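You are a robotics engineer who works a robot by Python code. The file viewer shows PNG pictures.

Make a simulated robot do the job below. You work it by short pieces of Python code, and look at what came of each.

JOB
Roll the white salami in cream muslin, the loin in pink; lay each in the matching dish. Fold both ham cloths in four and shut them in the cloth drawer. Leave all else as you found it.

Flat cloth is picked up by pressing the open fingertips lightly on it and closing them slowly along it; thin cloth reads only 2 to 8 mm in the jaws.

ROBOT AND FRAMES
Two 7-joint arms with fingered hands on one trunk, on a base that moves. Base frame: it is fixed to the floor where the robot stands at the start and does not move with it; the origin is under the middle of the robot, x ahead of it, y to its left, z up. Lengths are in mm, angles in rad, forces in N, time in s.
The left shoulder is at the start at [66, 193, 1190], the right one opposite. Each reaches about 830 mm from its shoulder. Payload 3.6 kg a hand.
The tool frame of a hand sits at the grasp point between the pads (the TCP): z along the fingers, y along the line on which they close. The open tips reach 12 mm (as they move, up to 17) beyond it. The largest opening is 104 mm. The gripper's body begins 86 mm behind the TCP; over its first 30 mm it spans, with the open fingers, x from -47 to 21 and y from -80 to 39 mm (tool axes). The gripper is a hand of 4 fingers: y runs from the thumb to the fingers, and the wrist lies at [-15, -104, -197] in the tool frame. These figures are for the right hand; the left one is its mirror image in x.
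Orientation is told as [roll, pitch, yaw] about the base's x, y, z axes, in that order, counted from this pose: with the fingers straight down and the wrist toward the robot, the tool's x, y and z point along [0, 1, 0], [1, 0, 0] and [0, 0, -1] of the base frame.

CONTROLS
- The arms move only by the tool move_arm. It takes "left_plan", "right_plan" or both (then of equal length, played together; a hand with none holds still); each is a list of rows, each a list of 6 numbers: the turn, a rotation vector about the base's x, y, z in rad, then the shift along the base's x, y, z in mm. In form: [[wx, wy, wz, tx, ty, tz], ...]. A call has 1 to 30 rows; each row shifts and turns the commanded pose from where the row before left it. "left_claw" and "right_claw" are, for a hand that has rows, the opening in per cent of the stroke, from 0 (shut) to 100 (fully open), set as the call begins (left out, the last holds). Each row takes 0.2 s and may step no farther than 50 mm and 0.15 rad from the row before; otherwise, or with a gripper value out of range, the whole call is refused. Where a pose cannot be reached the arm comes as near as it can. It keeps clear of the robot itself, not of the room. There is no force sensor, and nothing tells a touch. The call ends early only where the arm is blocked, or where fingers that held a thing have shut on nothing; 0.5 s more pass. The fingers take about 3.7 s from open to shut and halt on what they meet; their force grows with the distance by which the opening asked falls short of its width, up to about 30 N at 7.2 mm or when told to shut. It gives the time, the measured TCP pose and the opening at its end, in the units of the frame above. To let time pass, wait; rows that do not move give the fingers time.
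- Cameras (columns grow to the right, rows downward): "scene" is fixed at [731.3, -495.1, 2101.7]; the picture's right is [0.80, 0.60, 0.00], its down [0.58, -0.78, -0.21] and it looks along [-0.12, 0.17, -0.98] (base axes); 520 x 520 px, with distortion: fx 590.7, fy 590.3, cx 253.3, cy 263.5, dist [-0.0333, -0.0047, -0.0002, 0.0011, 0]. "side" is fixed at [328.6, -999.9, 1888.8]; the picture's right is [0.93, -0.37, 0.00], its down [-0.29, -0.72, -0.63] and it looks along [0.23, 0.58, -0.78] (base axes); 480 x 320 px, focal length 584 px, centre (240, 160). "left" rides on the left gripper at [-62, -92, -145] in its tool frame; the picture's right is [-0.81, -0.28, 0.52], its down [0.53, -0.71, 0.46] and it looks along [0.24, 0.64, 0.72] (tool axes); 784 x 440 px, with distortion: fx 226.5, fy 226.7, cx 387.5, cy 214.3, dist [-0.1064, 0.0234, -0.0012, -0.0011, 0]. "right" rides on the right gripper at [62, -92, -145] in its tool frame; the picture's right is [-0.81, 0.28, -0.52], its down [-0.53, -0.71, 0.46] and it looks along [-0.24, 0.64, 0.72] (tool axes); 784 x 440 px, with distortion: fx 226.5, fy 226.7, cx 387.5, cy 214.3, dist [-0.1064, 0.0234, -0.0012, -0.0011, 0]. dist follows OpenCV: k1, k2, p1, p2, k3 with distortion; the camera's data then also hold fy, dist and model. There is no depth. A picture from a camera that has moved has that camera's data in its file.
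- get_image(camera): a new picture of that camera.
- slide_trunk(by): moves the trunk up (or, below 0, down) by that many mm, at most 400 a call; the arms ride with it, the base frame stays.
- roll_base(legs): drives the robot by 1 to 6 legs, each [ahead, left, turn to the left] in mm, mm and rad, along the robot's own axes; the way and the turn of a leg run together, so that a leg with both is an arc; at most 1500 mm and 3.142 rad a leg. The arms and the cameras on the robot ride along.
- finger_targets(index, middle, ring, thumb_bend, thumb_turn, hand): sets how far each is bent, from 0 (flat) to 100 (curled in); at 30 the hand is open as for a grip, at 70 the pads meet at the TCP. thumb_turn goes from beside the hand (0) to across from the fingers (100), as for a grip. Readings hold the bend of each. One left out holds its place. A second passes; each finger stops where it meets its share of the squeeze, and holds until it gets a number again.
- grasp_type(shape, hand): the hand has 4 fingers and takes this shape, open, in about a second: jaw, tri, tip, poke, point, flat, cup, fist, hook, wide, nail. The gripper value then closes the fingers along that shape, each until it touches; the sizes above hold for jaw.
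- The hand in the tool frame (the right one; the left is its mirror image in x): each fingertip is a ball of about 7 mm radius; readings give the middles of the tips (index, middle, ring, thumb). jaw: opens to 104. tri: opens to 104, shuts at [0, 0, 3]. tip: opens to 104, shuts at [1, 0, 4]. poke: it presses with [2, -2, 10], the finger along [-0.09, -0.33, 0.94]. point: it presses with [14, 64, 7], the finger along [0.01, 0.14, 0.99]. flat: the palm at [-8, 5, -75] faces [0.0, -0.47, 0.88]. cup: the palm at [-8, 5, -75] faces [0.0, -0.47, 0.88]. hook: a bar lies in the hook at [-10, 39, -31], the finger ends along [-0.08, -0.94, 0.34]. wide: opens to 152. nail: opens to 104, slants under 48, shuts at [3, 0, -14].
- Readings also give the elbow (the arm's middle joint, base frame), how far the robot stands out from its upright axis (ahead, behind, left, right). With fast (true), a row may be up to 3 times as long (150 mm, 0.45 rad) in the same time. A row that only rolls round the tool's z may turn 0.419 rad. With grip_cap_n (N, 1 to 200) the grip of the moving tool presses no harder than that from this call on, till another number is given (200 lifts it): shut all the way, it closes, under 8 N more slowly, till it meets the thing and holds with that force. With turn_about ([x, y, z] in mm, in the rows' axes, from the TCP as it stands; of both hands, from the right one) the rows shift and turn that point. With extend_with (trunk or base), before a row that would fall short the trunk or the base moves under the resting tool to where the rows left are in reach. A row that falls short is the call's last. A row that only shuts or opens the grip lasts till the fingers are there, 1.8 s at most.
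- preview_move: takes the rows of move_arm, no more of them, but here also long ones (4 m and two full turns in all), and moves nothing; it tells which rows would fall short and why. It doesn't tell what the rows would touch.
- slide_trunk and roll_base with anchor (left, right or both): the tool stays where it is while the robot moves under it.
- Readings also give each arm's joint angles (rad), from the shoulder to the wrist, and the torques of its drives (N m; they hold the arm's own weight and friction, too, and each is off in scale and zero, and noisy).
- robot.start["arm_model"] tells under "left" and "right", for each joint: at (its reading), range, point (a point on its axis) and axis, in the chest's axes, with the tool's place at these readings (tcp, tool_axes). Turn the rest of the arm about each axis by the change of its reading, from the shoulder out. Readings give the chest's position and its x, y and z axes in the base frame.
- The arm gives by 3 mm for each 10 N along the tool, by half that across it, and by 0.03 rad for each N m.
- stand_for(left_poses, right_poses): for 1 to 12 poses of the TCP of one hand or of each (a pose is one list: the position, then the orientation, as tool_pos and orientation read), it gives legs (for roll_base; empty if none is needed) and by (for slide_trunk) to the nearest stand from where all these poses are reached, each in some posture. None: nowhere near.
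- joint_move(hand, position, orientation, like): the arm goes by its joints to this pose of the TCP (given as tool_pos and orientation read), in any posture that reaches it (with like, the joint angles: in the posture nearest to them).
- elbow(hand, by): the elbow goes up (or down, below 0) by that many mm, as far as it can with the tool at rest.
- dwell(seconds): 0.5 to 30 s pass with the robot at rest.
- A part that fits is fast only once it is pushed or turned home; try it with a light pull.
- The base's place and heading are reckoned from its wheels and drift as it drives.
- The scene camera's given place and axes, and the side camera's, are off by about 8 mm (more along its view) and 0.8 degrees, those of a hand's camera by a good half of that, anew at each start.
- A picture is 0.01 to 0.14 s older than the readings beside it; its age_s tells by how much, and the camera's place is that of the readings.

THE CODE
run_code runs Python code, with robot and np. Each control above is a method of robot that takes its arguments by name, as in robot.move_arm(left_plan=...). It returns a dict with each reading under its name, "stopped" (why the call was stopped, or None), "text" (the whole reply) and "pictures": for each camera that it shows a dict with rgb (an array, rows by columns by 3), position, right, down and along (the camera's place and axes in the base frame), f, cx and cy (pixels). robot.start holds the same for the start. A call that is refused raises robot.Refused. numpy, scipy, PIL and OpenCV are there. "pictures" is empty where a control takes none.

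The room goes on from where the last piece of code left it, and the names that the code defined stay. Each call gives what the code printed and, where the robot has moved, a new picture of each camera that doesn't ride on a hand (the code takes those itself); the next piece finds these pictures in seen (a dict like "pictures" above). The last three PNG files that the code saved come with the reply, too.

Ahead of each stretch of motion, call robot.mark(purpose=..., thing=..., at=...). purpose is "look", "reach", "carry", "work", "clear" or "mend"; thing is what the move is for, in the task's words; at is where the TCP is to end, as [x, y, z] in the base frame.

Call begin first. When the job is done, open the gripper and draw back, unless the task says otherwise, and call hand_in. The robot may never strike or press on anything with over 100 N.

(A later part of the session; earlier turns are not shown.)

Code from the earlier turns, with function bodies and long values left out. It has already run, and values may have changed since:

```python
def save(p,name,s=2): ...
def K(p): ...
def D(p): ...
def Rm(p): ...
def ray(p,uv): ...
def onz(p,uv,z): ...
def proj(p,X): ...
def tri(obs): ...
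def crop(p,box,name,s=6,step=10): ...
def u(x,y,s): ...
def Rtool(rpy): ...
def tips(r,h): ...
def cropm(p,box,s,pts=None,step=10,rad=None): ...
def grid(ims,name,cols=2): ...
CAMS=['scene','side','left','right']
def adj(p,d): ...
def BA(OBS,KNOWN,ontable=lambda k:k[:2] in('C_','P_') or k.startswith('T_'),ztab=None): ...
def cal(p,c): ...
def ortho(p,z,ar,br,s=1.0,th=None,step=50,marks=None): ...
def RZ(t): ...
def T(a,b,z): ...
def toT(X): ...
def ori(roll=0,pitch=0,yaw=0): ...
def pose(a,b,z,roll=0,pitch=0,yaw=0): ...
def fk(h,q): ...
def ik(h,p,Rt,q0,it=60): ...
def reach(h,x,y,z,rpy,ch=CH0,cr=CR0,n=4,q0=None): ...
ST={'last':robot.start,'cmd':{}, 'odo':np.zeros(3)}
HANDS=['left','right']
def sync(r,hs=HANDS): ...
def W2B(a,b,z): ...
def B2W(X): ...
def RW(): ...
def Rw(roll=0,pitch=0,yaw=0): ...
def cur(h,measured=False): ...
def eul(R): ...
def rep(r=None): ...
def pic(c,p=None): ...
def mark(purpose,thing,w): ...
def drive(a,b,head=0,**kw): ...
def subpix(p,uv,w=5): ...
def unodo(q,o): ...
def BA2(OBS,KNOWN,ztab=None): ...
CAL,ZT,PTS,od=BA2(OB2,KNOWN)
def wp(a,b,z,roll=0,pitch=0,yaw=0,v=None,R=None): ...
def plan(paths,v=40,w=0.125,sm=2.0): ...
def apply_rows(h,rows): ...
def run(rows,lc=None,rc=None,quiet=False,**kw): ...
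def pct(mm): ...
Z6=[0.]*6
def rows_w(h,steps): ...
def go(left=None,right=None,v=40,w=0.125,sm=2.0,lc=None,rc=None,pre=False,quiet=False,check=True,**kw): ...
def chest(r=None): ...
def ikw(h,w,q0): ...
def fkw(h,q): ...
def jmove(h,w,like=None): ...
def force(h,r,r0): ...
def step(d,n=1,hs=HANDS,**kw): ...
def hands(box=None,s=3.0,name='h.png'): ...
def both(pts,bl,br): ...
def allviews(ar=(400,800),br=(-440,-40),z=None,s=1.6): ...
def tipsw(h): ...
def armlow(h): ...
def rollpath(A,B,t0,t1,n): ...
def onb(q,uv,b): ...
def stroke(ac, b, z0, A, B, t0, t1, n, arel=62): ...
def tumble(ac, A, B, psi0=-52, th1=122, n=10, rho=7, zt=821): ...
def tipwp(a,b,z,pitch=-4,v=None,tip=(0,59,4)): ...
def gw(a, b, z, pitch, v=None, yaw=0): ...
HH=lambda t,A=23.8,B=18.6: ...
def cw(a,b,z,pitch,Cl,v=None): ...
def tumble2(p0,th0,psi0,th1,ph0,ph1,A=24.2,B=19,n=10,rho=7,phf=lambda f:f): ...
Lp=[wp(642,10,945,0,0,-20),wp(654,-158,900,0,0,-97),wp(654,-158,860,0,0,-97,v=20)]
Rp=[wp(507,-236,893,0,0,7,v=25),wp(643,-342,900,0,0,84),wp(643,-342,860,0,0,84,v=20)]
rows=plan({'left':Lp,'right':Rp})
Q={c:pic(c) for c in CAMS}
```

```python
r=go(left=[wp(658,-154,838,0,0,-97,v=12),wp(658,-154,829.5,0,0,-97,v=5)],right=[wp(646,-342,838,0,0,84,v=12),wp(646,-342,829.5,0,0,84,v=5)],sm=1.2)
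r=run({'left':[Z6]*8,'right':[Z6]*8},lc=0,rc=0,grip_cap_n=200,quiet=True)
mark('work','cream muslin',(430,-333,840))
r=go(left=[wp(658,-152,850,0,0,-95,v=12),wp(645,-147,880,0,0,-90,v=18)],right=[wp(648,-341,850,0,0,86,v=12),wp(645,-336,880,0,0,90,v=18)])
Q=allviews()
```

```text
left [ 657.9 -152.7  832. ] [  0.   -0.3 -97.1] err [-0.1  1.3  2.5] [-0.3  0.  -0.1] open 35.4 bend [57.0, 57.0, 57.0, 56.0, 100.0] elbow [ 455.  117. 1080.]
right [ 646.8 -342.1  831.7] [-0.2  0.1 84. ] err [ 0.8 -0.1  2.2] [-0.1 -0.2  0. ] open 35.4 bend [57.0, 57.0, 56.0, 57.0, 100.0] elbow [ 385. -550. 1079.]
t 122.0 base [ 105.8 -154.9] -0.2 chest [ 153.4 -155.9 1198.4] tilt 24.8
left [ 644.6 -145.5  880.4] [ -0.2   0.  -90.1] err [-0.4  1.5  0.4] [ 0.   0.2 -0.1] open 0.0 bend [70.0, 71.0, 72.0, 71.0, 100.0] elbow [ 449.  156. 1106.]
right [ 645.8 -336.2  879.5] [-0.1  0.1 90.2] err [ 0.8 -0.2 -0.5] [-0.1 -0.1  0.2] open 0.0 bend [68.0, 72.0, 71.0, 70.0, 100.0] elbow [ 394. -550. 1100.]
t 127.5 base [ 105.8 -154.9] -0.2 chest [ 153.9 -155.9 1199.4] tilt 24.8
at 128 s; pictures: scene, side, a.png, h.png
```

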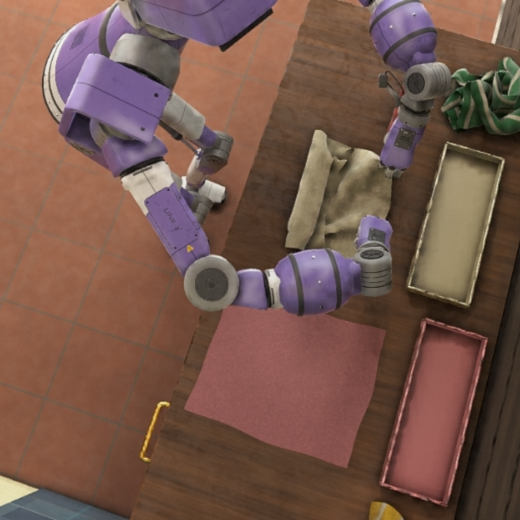

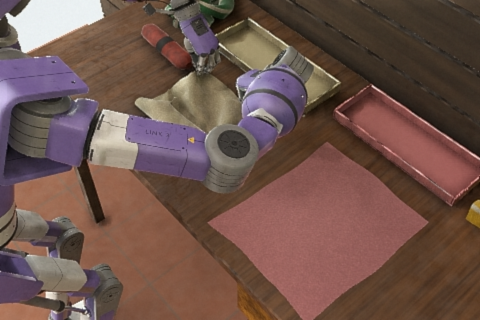

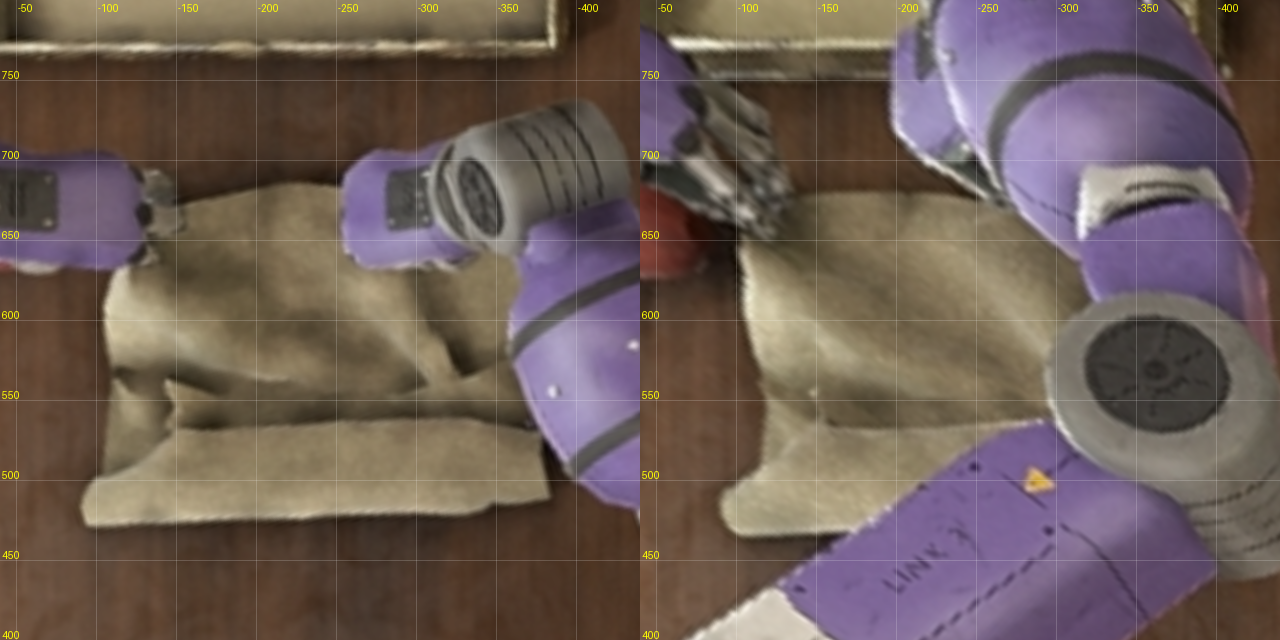

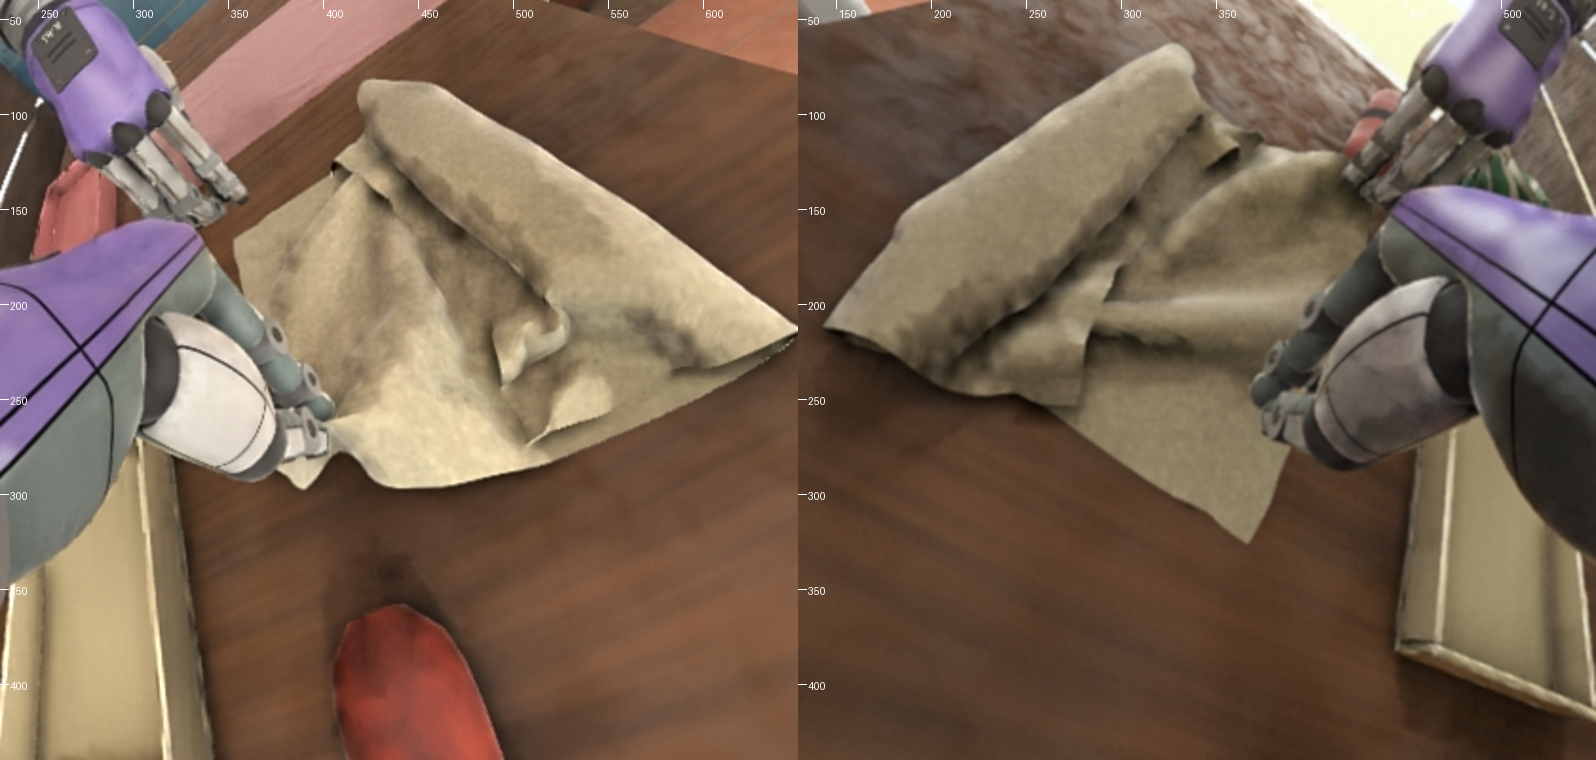

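```python
grid([ortho(Q[c],ZT+1,(540,740),(-460,-200),2.6,step=20) for c in ['left','right']],'a.png')
```

```text
at 128 s; pictures: a.png
```

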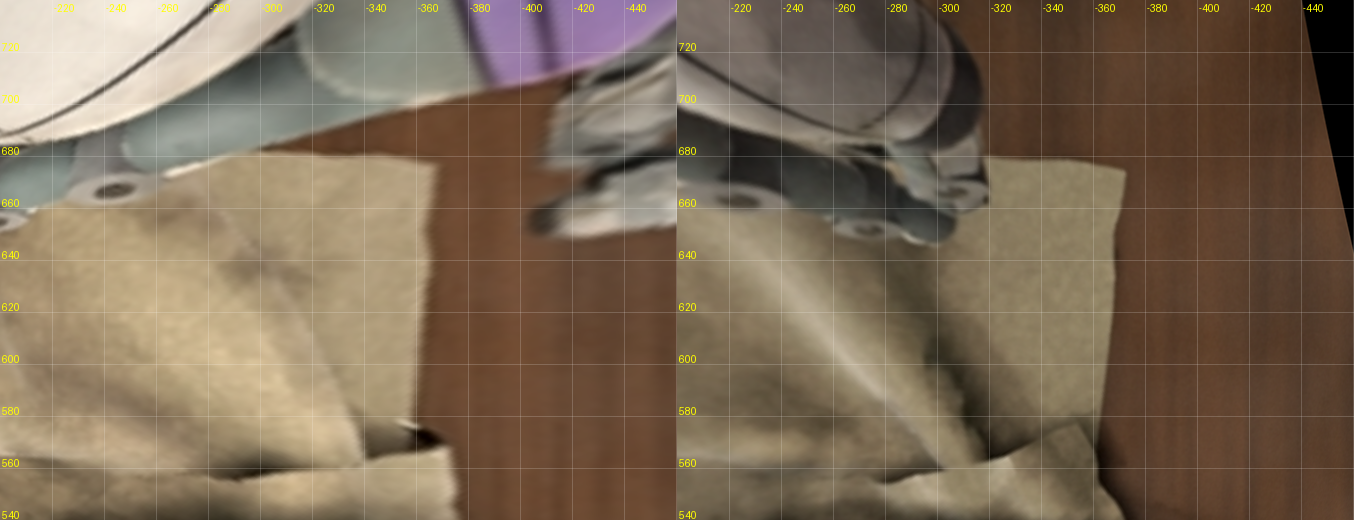

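```python
mark('mend','cream muslin',(652,-324,830))
r=go(left=[wp(650,-152,862,0,0,-90,v=8)],right=[wp(652,-324,862,0,-2,90,v=8),wp(652,-324,837,0,-2,90,v=10),wp(652,-324,829,0,-2,90,v=5)],rc=45,sm=1.2)
r=run({'right':rows_w('right',[(0,0.7,0)]*8+[(0,0,0)]*2)},rc=0,quiet=True);print(r['right_fingertips'])
r=go(left=[wp(648,-148,876,0,0,-90,v=10)],right=[wp(652,-320,850,0,0,90,v=10),wp(648,-326,876,0,0,90,v=14)])
Q=allviews()
```

```text
left [ 649.4 -150.6  862.9] [ -0.2   0.  -90.1] err [-0.6  1.4  0.9] [ 0.   0.2 -0.1] open 0.0 bend [70.0, 71.0, 72.0, 71.0, 100.0] elbow [ 451.  145. 1096.]
right [ 653.  -324.1  832.6] [-0.3 -1.7 90.1] err [ 1.  -0.1  3.6] [-0.3 -0.3  0.1] open 46.7 bend [52.0, 52.0, 52.0, 52.0, 100.0] elbow [ 399. -531. 1075.]
t 130.1 base [ 105.8 -154.9] -0.2 chest [ 153.2 -155.9 1199.5] tilt 24.7
[[6.3, 2.4, 3.8], [-10.4, -2.6, 2.6], [-28.5, -0.3, 1.0], [-1.2, 2.5, 0.4]]
left [ 648.4 -146.9  875.9] [ -0.2   0.  -90.1] err [ 0.4  1.1 -0.1] [ 0.   0.2 -0.1] open 0.0 bend [71.0, 71.0, 72.0, 71.0, 100.0] elbow [ 451.  151. 1102.]
right [ 648.6 -326.2  875.6] [ 0.  0. 90.] err [ 0.6 -0.2 -0.4] [-0.  0.  0.] open 0.0 bend [66.0, 72.0, 71.0, 73.0, 100.0] elbow [ 398. -544. 1098.]
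t 137.3 base [ 105.9 -154.8] -0.2 chest [ 154.  -156.  1198.8] tilt 24.8
at 138 s; pictures: scene, side, a.png, h.png
```

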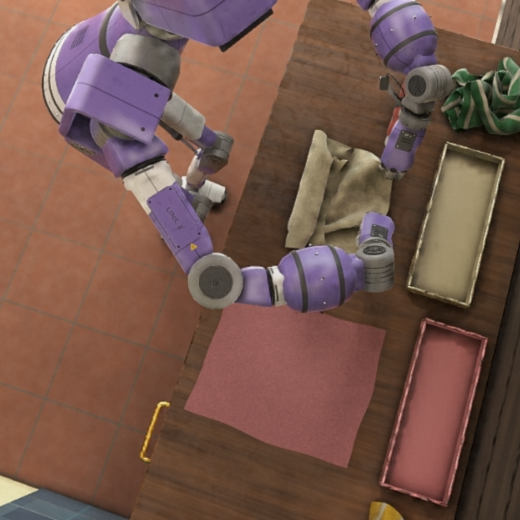

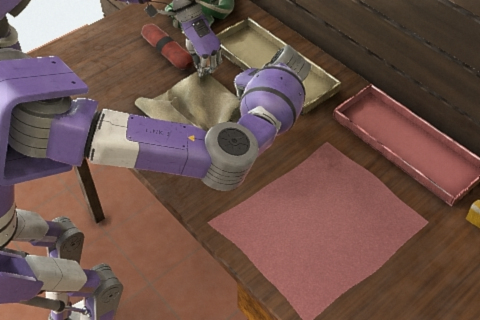

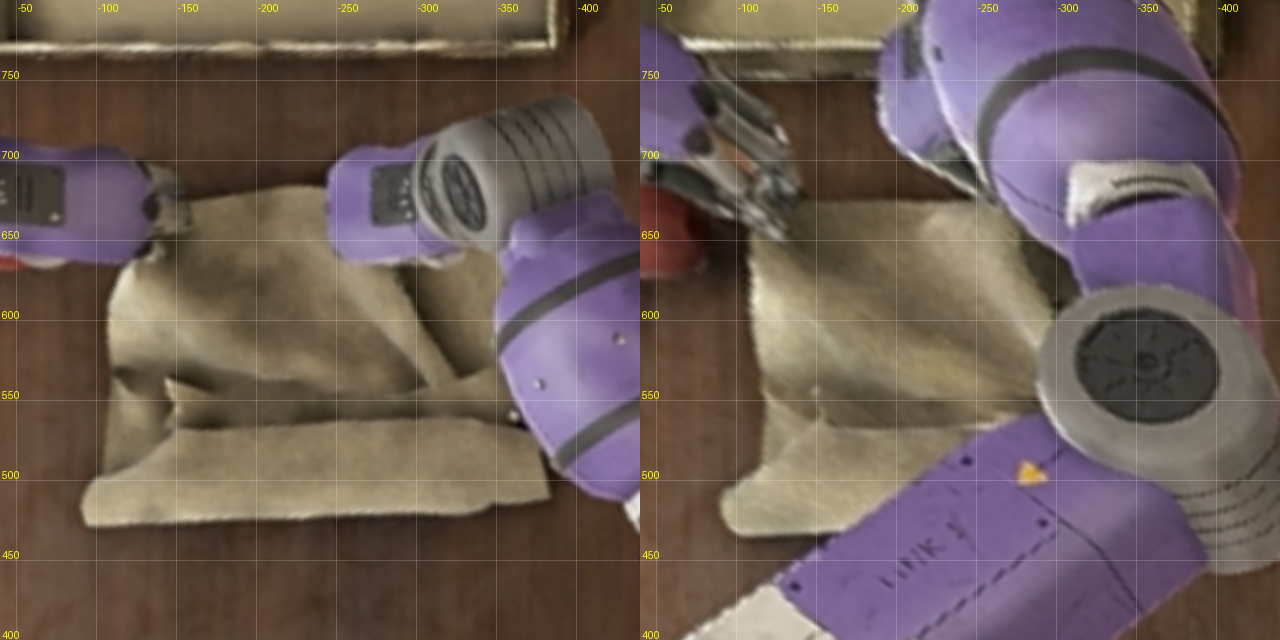

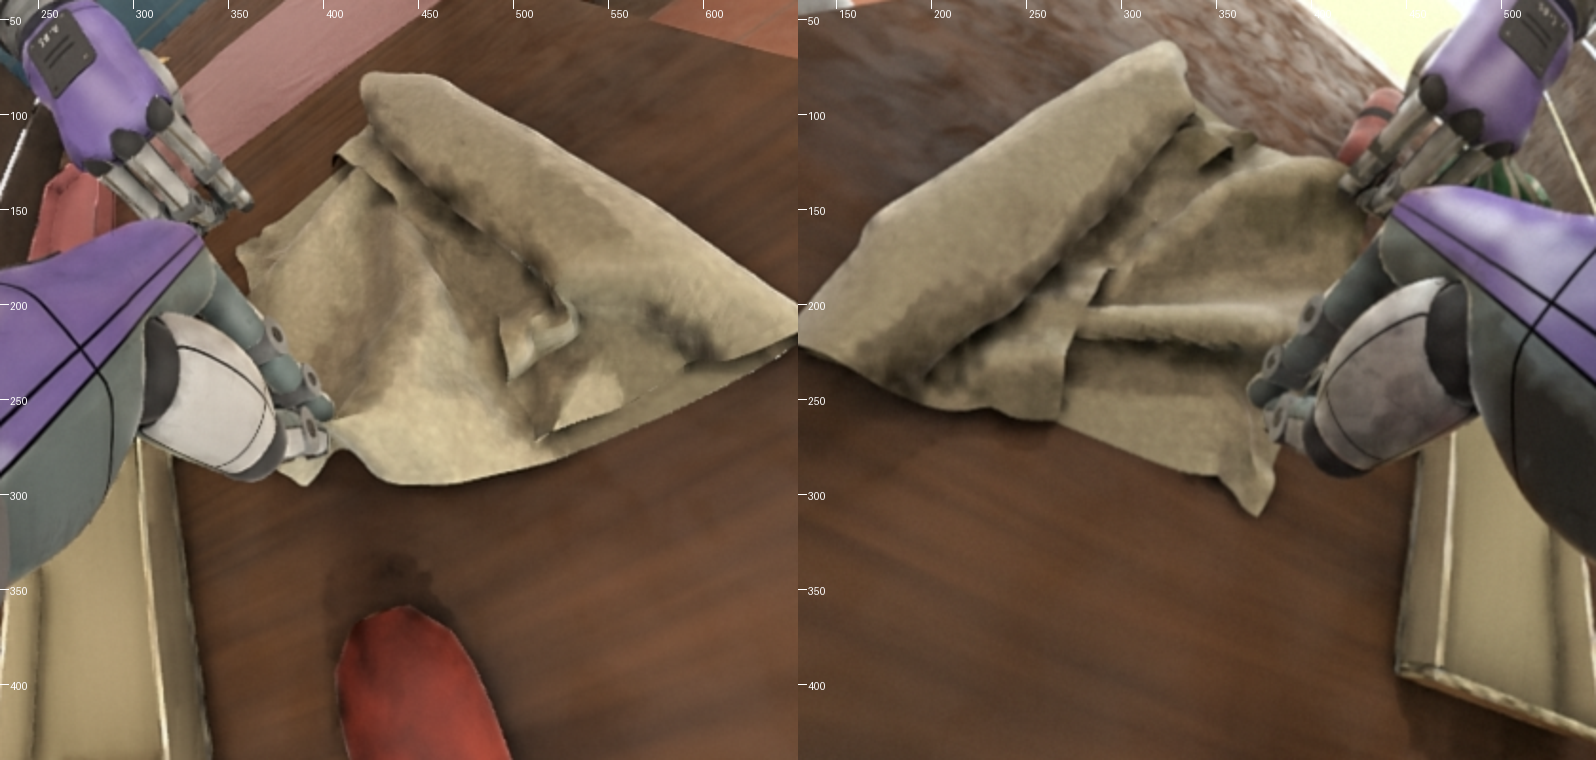

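```python
grid([ortho(Q[c],ZT+3,(540,740),(-420,-160),2.6,step=20) for c in ['left','right']]+[cropm(Q['right'],(300,200,450,340),4.5,step=20),cropm(Q['left'],(320,110,440,230),4.5,step=20)],'a.png')
print(r['right_fingertips'])
```

```text
[[8.1, 5.3, 5.2], [-10.9, 0.2, 2.6], [-28.0, 2.7, 0.8], [0.3, 0.4, 1.4]]
at 138 s; pictures: a.png
```

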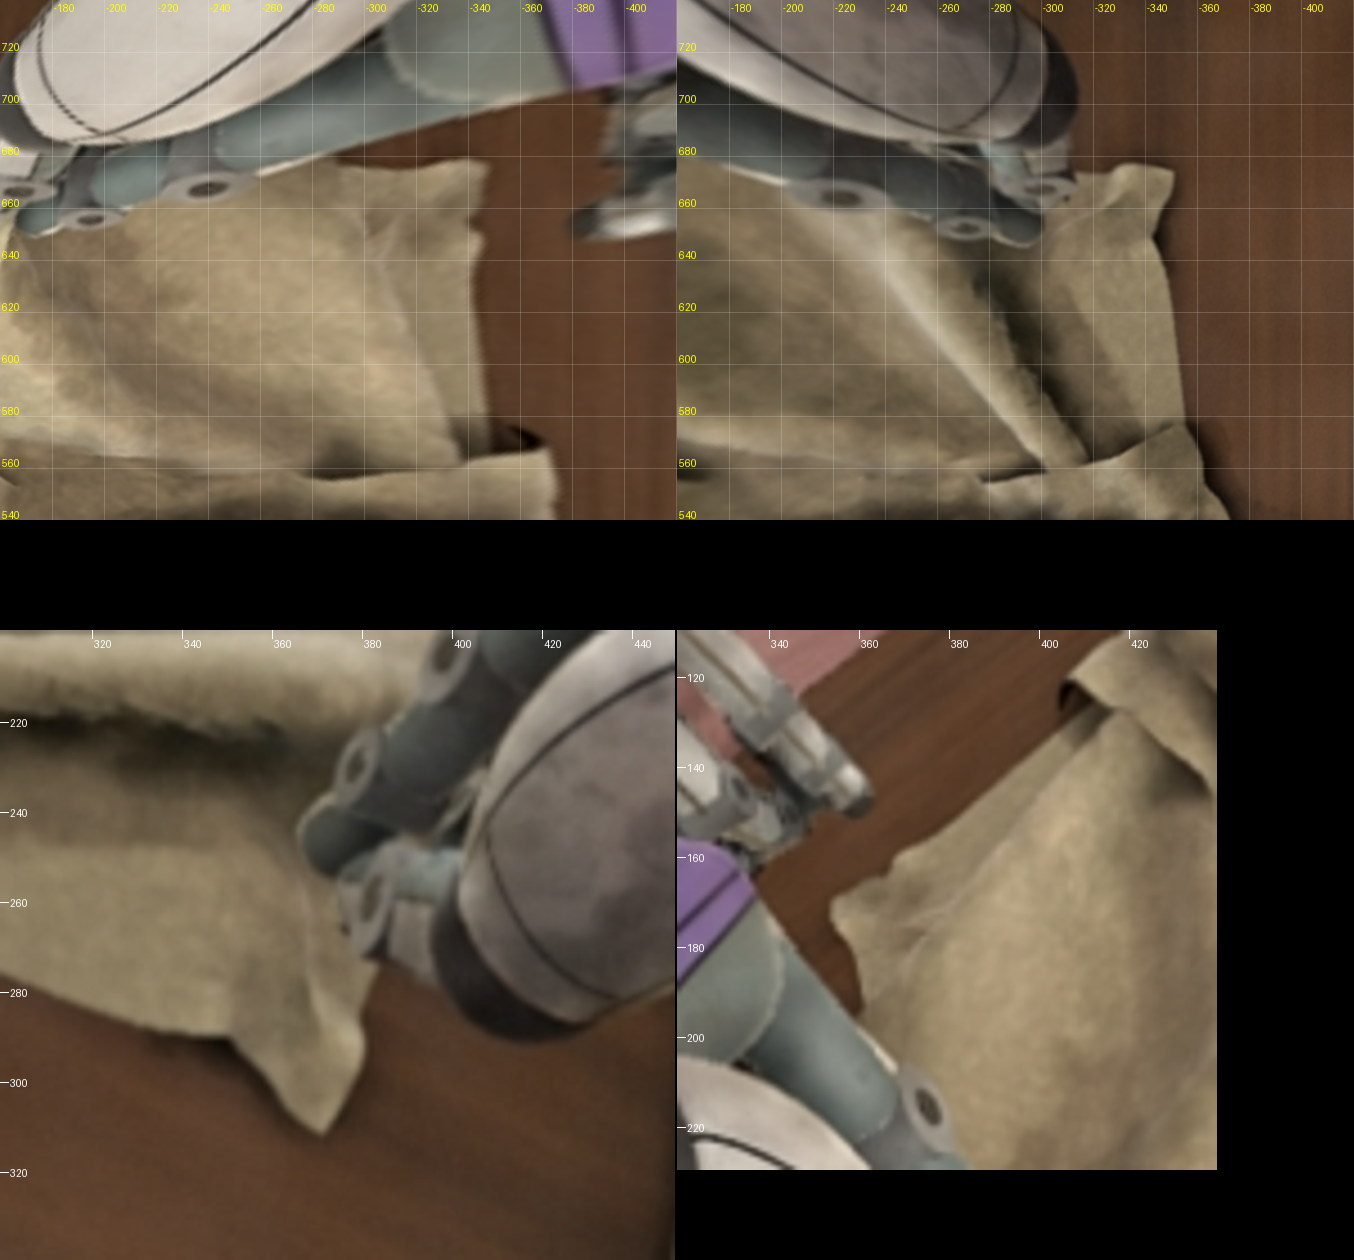

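```python
r=go(left=[wp(650,-150,862,0,0,-90,v=8)],right=[wp(651,-311,864,0,0.8,90,v=8),wp(651,-311,837,0,0.8,90,v=10),wp(651,-311,828,0,0.8,90,v=5)],rc=40,sm=1.2)
print(r['right_fingertips'])
r=run({'right':rows_w('right',[(0,-0.5,0)]*7+[(0,0,0)]*2)},rc=0);print(r['right_fingertips'])
Q={c:pic(c) for c in HANDS}
grid([cropm(Q['right'],(300,200,450,340),4.5,step=20),cropm(Q['left'],(320,110,440,230),4.5,step=20)],'a.png')
```

```text
left [ 649.  -148.8  862.9] [ -0.2   0.  -90.1] err [-1.   1.2  0.9] [ 0.   0.2 -0.1] open 0.0 bend [71.0, 71.0, 72.0, 71.0, 100.0] elbow [ 450.  146. 1095.]
right [ 651.7 -310.6  831.2] [-0.3  0.6 90.2] err [0.7 0.4 3.2] [ 0.2 -0.3  0.2] open 42.4 bend [55.0, 55.0, 54.0, 53.0, 100.0] elbow [ 404. -525. 1077.]
t 144.5 base [ 105.8 -154.9] -0.2 chest [ 153.3 -155.9 1199. ] tilt 24.8
[[6.6, 26.2, 3.6], [-11.5, 26.0, 2.9], [-27.1, 28.7, -0.1], [-0.4, -28.6, 3.4]]
left [ 649.1 -148.7  862.9] [ -0.2  -0.1 -90.1] err [-0.9  1.3  0.9] [-0.1  0.2 -0.1] open 0.0 bend [71.0, 71.0, 72.0, 71.0, 100.0] elbow [ 450.  146. 1095.]
right [ 652.7 -312.5  831.5] [-0.4  0.8 90.1] err [1.7 2.  3.5] [-0.  -0.4  0.1] open 0.0 bend [68.0, 72.0, 72.0, 70.0, 100.0] elbow [ 404. -526. 1077.]
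t 148.6 base [ 105.9 -154.8] -0.2 chest [ 153.3 -155.6 1198.9] tilt 24.8
[[6.9, 3.2, 5.3], [-12.3, 0.3, 3.3], [-26.7, -0.8, 1.2], [-0.7, -6.1, 3.5]]
at 149 s; pictures: scene, side, a.png
```

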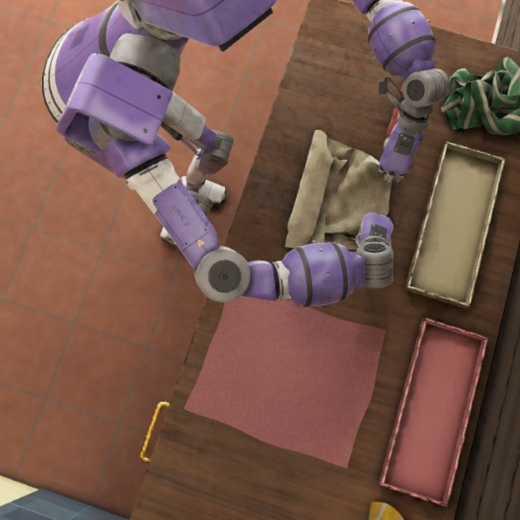

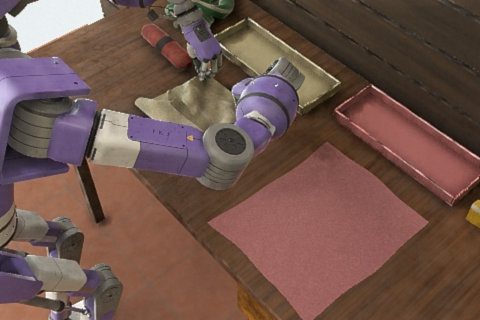

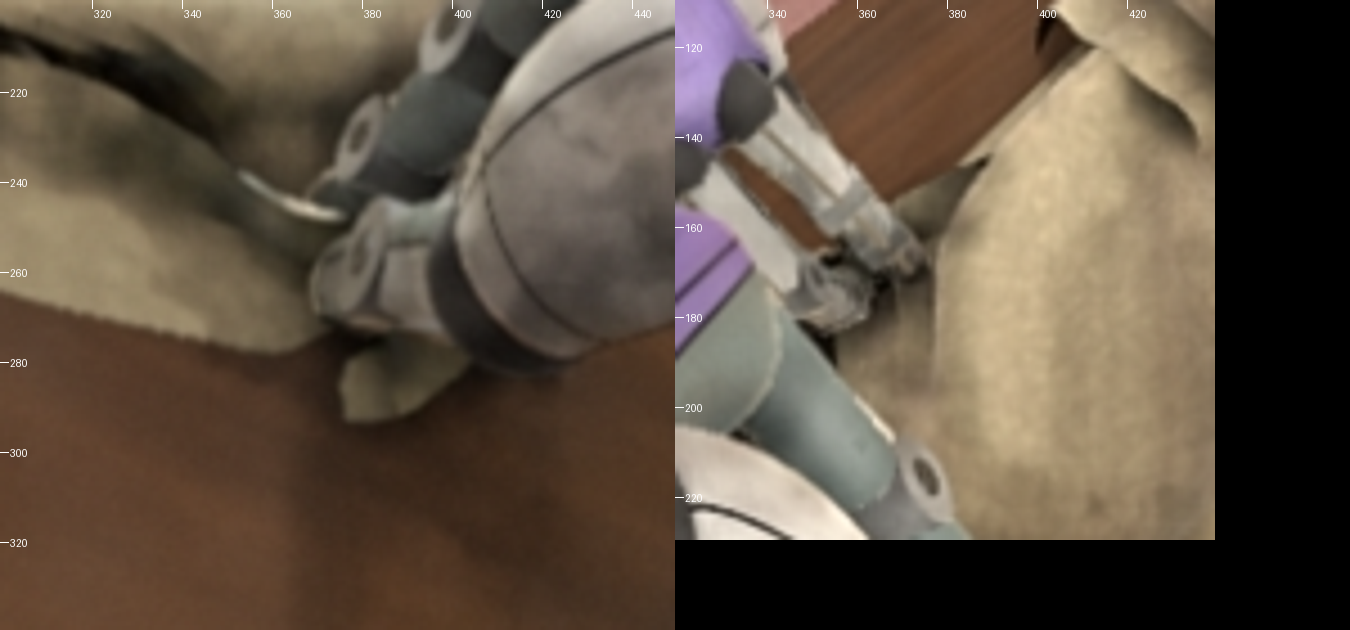

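```python
mark('work','cream muslin',(430,-331,840))
r=go(left=[wp(650,-150,866,0,0,-90,v=10),wp(635,-150,895,0,0,-90,v=18)],right=[wp(651,-315,852,0,0,90,v=10),wp(637,-331,895,0,0,90,v=18)])
Q=allviews()
```

```text
left [ 634.8 -148.9  895.5] [  0.    0.  -90.1] err [-0.2  1.1  0.5] [ 0.  -0.  -0.1] open 0.0 bend [71.0, 71.0, 72.0, 71.0, 100.0] elbow [ 449.  163. 1114.]
right [ 637.5 -331.   894.4] [-0.1 -0.1 90.2] err [ 0.5  0.  -0.6] [ 0.1 -0.1  0.2] open 0.0 bend [69.0, 72.0, 72.0, 70.0, 100.0] elbow [ 390. -557. 1105.]
t 151.8 base [ 105.9 -154.8] -0.2 chest [ 154.  -156.  1198.7] tilt 24.8
at 152 s; pictures: scene, side, a.png, h.png
```

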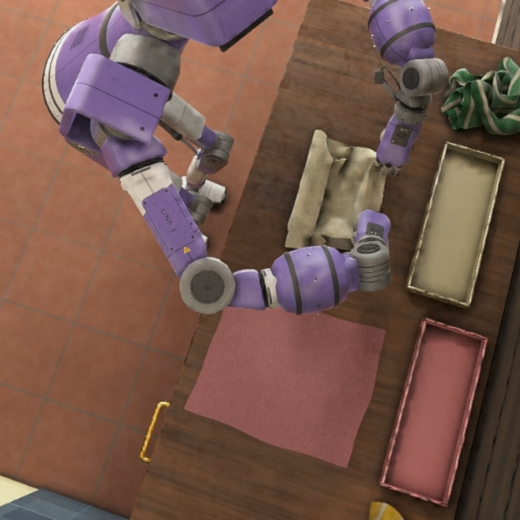

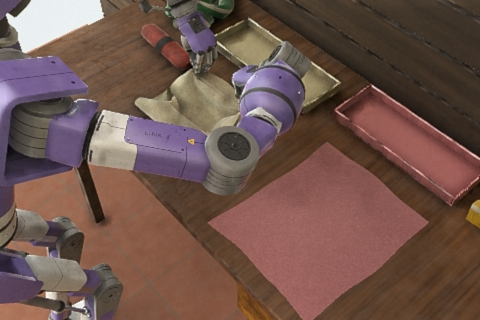

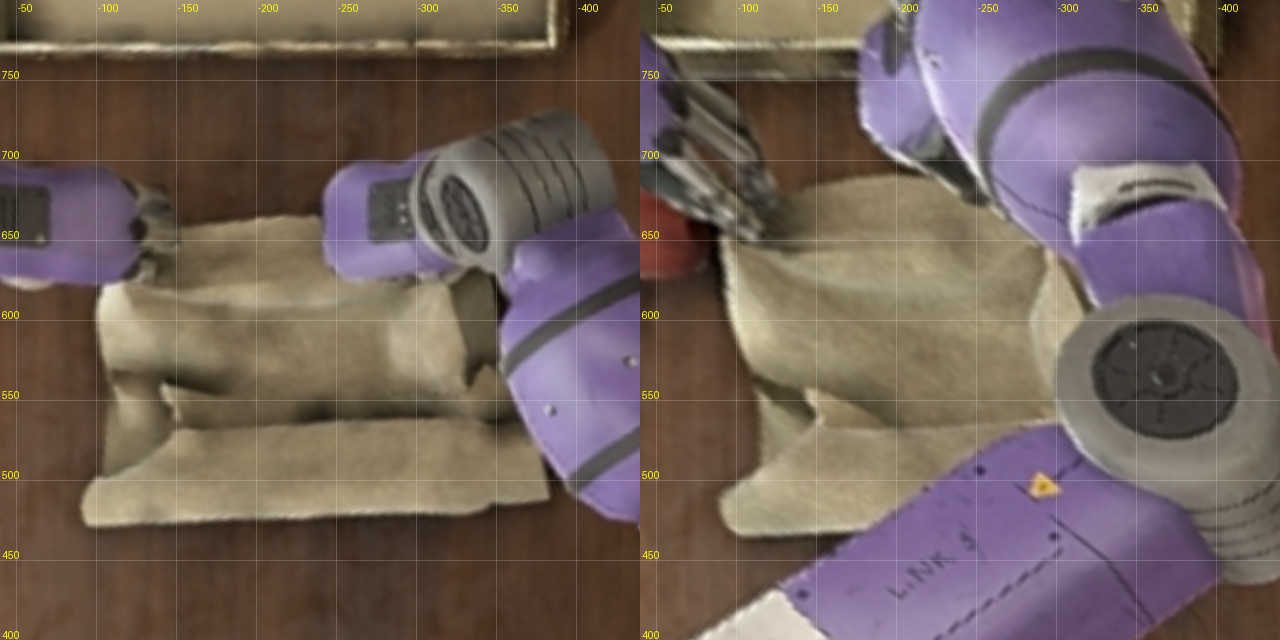

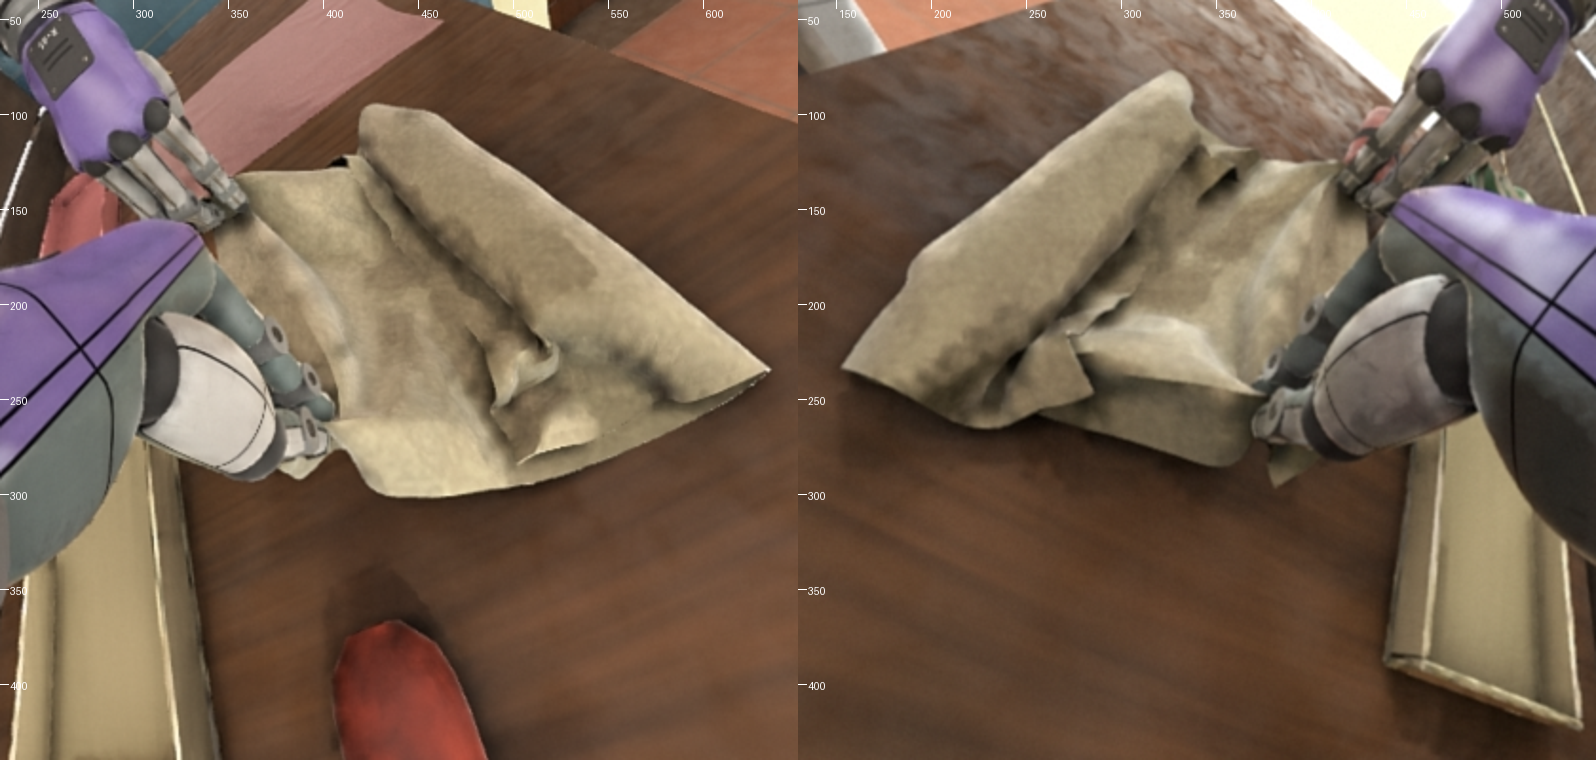

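```python
Pth=both([(600,936,0,25),(535,964,0,25),(470,940,0,25),(422,885,0,22),(421,842,0,12)],-146,-335)
go(**Pth,pre=True)
r=go(**Pth)
Q=allviews((350,750))
```

```text
17 rows: every row is in reach
left [ 421.7 -146.1  843.2] [  0.   -0.2 -90.1] err [ 0.7 -0.1  1.2] [-0.2  0.  -0.1] open 0.0 bend [70.0, 71.0, 72.0, 71.0, 100.0] elbow [ 385.  241. 1084.]
right [ 421.5 -333.6  842.6] [-0.1 -0.3 90.3] err [0.5 1.4 0.6] [ 0.3 -0.1  0.3] open 0.0 bend [68.0, 72.0, 72.0, 70.0, 100.0] elbow [ 252. -645. 1126.]
t 155.8 base [ 105.9 -154.9] -0.2 chest [ 153.8 -156.  1199.1] tilt 24.8
at 156 s; pictures: scene, side, a.png, h.png
```

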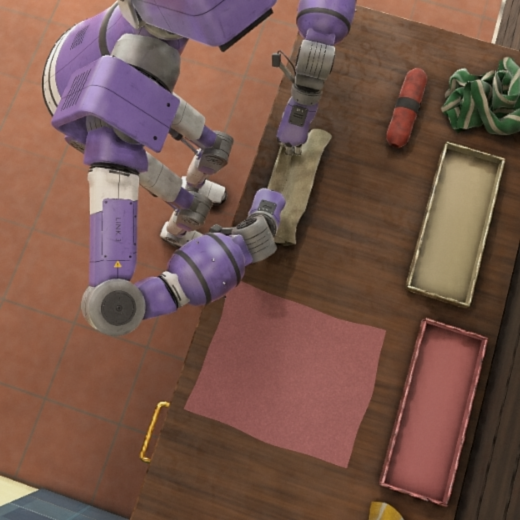

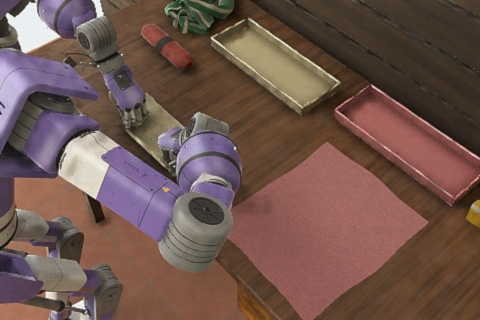

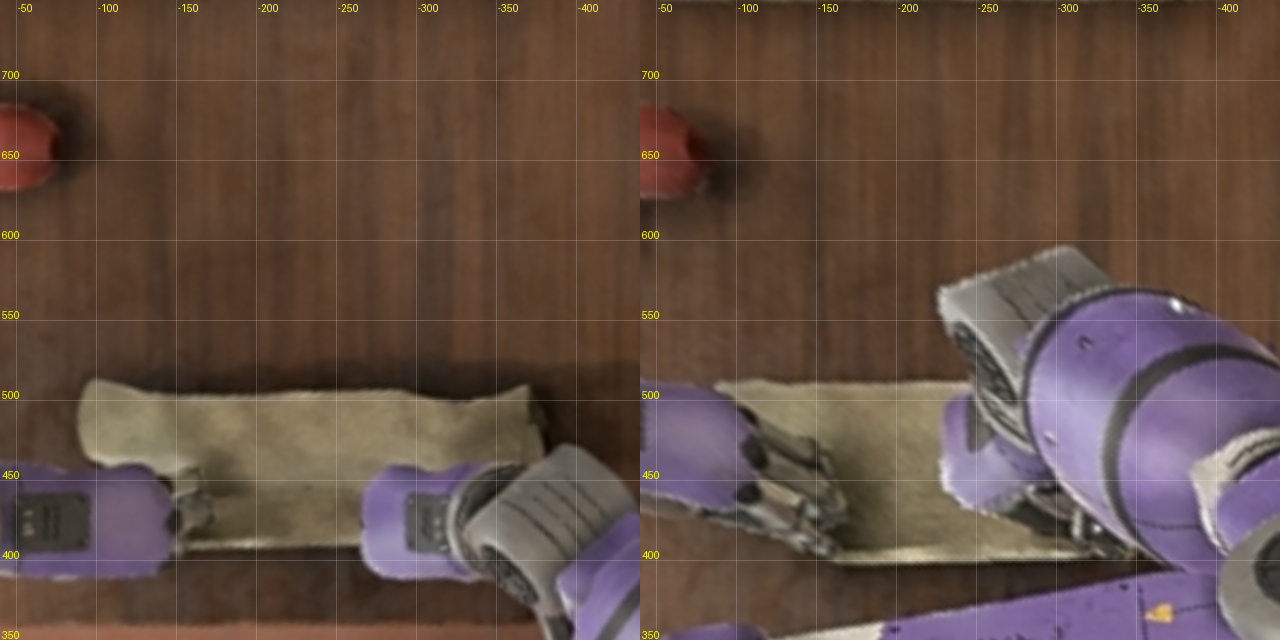

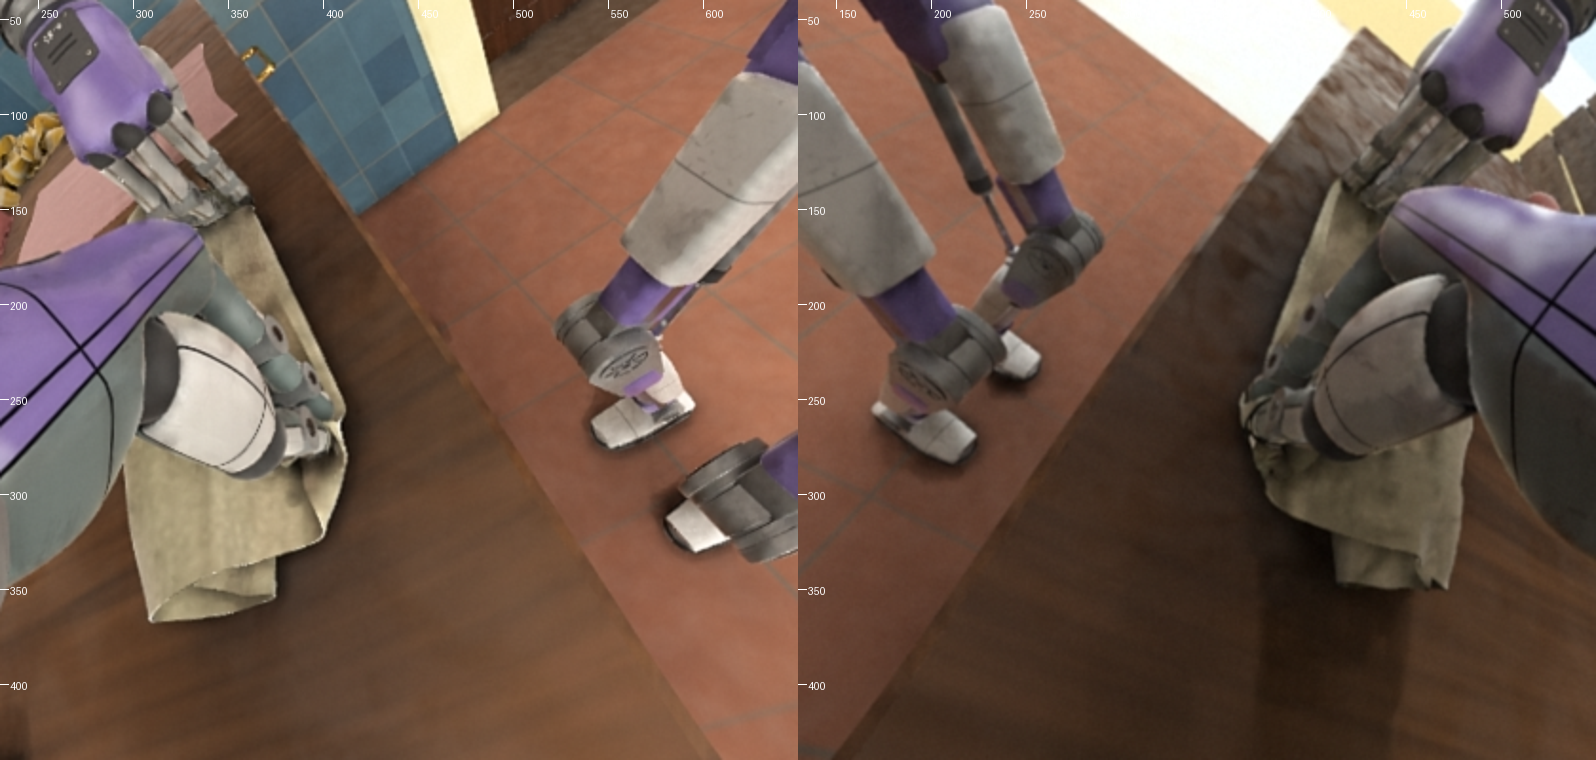

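```python
r=go(**both([(428,836,0,6)],-146,-335),sm=1,quiet=True)
mark('clear','cream muslin',(480,-236,895))
r=run({'left':rows_w('left',[(0,0,0),(0,1.5,0),(0,2,0),(0,2,0)]),'right':rows_w('right',[(0,0,0),(0,-1.5,0),(0,-2,0),(0,-2,0)])},lc=30,rc=30,quiet=True)
Lp=[wp(422,-130,880,0,0,-90,v=18),wp(470,-70,925,0,0,-60),wp(600,10,940,0,0,-10)]
Rp=[wp(422,-350,880,0,0,90,v=18),wp(450,-310,905,0,-4,55),wp(490,-236,900,0,-10,0)]
rows=plan({'left':Lp,'right':Rp});go(left=Lp,right=Rp,pre=True)
run({h:rows[h][:3] for h in rows},quiet=True)
r=run({h:rows[h][3:] for h in rows},lc=78,rc=80)
Q=allviews((350,750),z=ZT+19)
```

```text
18 rows: right hand would fall short: row 11, 12, 13, 14, 15, 16, 17 (row 11: joint 4 at its end (1 is at the shoulder); short by 10.0 mm and 0.122 rad; the last pose is in reach with the trunk moved by 50.0 mm; with extend_with the robot looks for a place from which the rows are in reach)
!! None ['right hand out of reach, approached as far as the arm can: row 8 (row 8: joint 4 at its end (1 is at the shoulder); short by 10.0 mm and 0.122 rad)']
left [504.3 -48.2 929.8] [ -0.1   0.  -46.7] err [-95.7 -58.2 -10.2] [ -0.1   0.1 -36.7] open 80.7 bend [39.0, 39.0, 39.0, 40.0, 99.0] elbow [ 328.  304. 1136.]
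right [ 457.9 -300.5  902.3] [ 0.  -4.7 47.6] err [-32.1 -64.5   2.3] [-2.2  5.  47.6] open 80.7 bend [38.0, 38.0, 38.0, 40.0, 99.0] elbow [ 247. -648. 1138.]
t 162.5 base [ 105.9 -154.8] -0.2 chest [ 154. -156. 1199.] tilt 24.8
Traceback (most recent call last):
  File "code61", line 9, in <module>
    r=run({h:rows[h][3:] for h in rows},lc=78,rc=80)
  File "code13", line 38, in run
    print('!!',r['stopped'],[l for l in r['text'].split('\n') if 'short' in l]);rep(r);sync(r,list(rows));raise RuntimeError('stopped')
                                                                                                          ^^^^^^^^^^^^^^^^^^^^^^^^^^^^^
RuntimeError: stopped
at 162 s; pictures: scene, side
```

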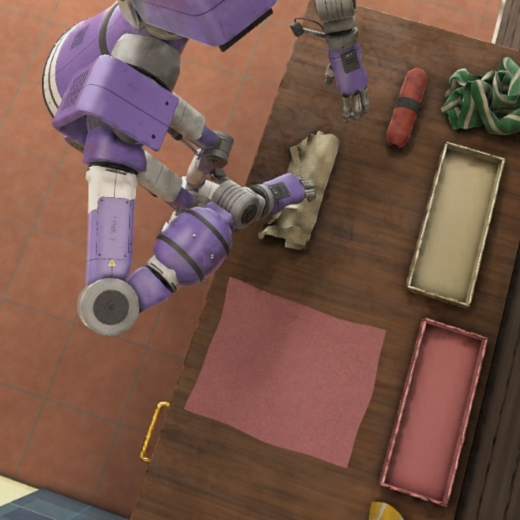

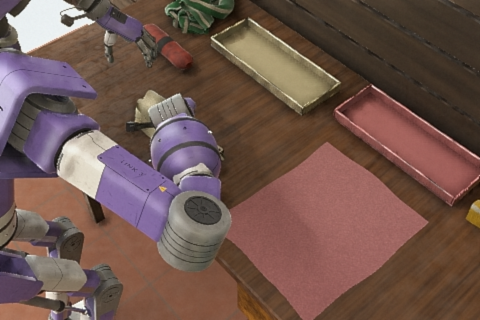

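```python
def go2(left=None,right=None,k=3,lc=None,rc=None,v=40,w=0.125,sm=2.0,**kw):
    if not go(left=left,right=right,v=v,w=w,sm=sm,pre=True): raise RuntimeError('short')
    rows=plan({h:p for h,p in(('left',left),('right',right)) if p},v,w,sm)
    run({h:rows[h][:k] for h in rows},quiet=True)
    return run({h:rows[h][k:] for h in rows},lc=lc,rc=rc,**kw)
Q=allviews((350,620),z=ZT+19,s=2)
grid([ortho(Q[c],ZT+19,(380,600),(-440,-40),2) for c in ['scene','right','left']],'a.png')
for p_ in [0,-10]:
    go(right=[gw(490,-280,895,0,yaw=35),gw(505,-236,885,p_),gw(505,-236,840,p_)],pre=True)
```

```text
10 rows: every row is in reach
11 rows: every row is in reach
at 162 s; pictures: scene, side, h.png, a.png
```

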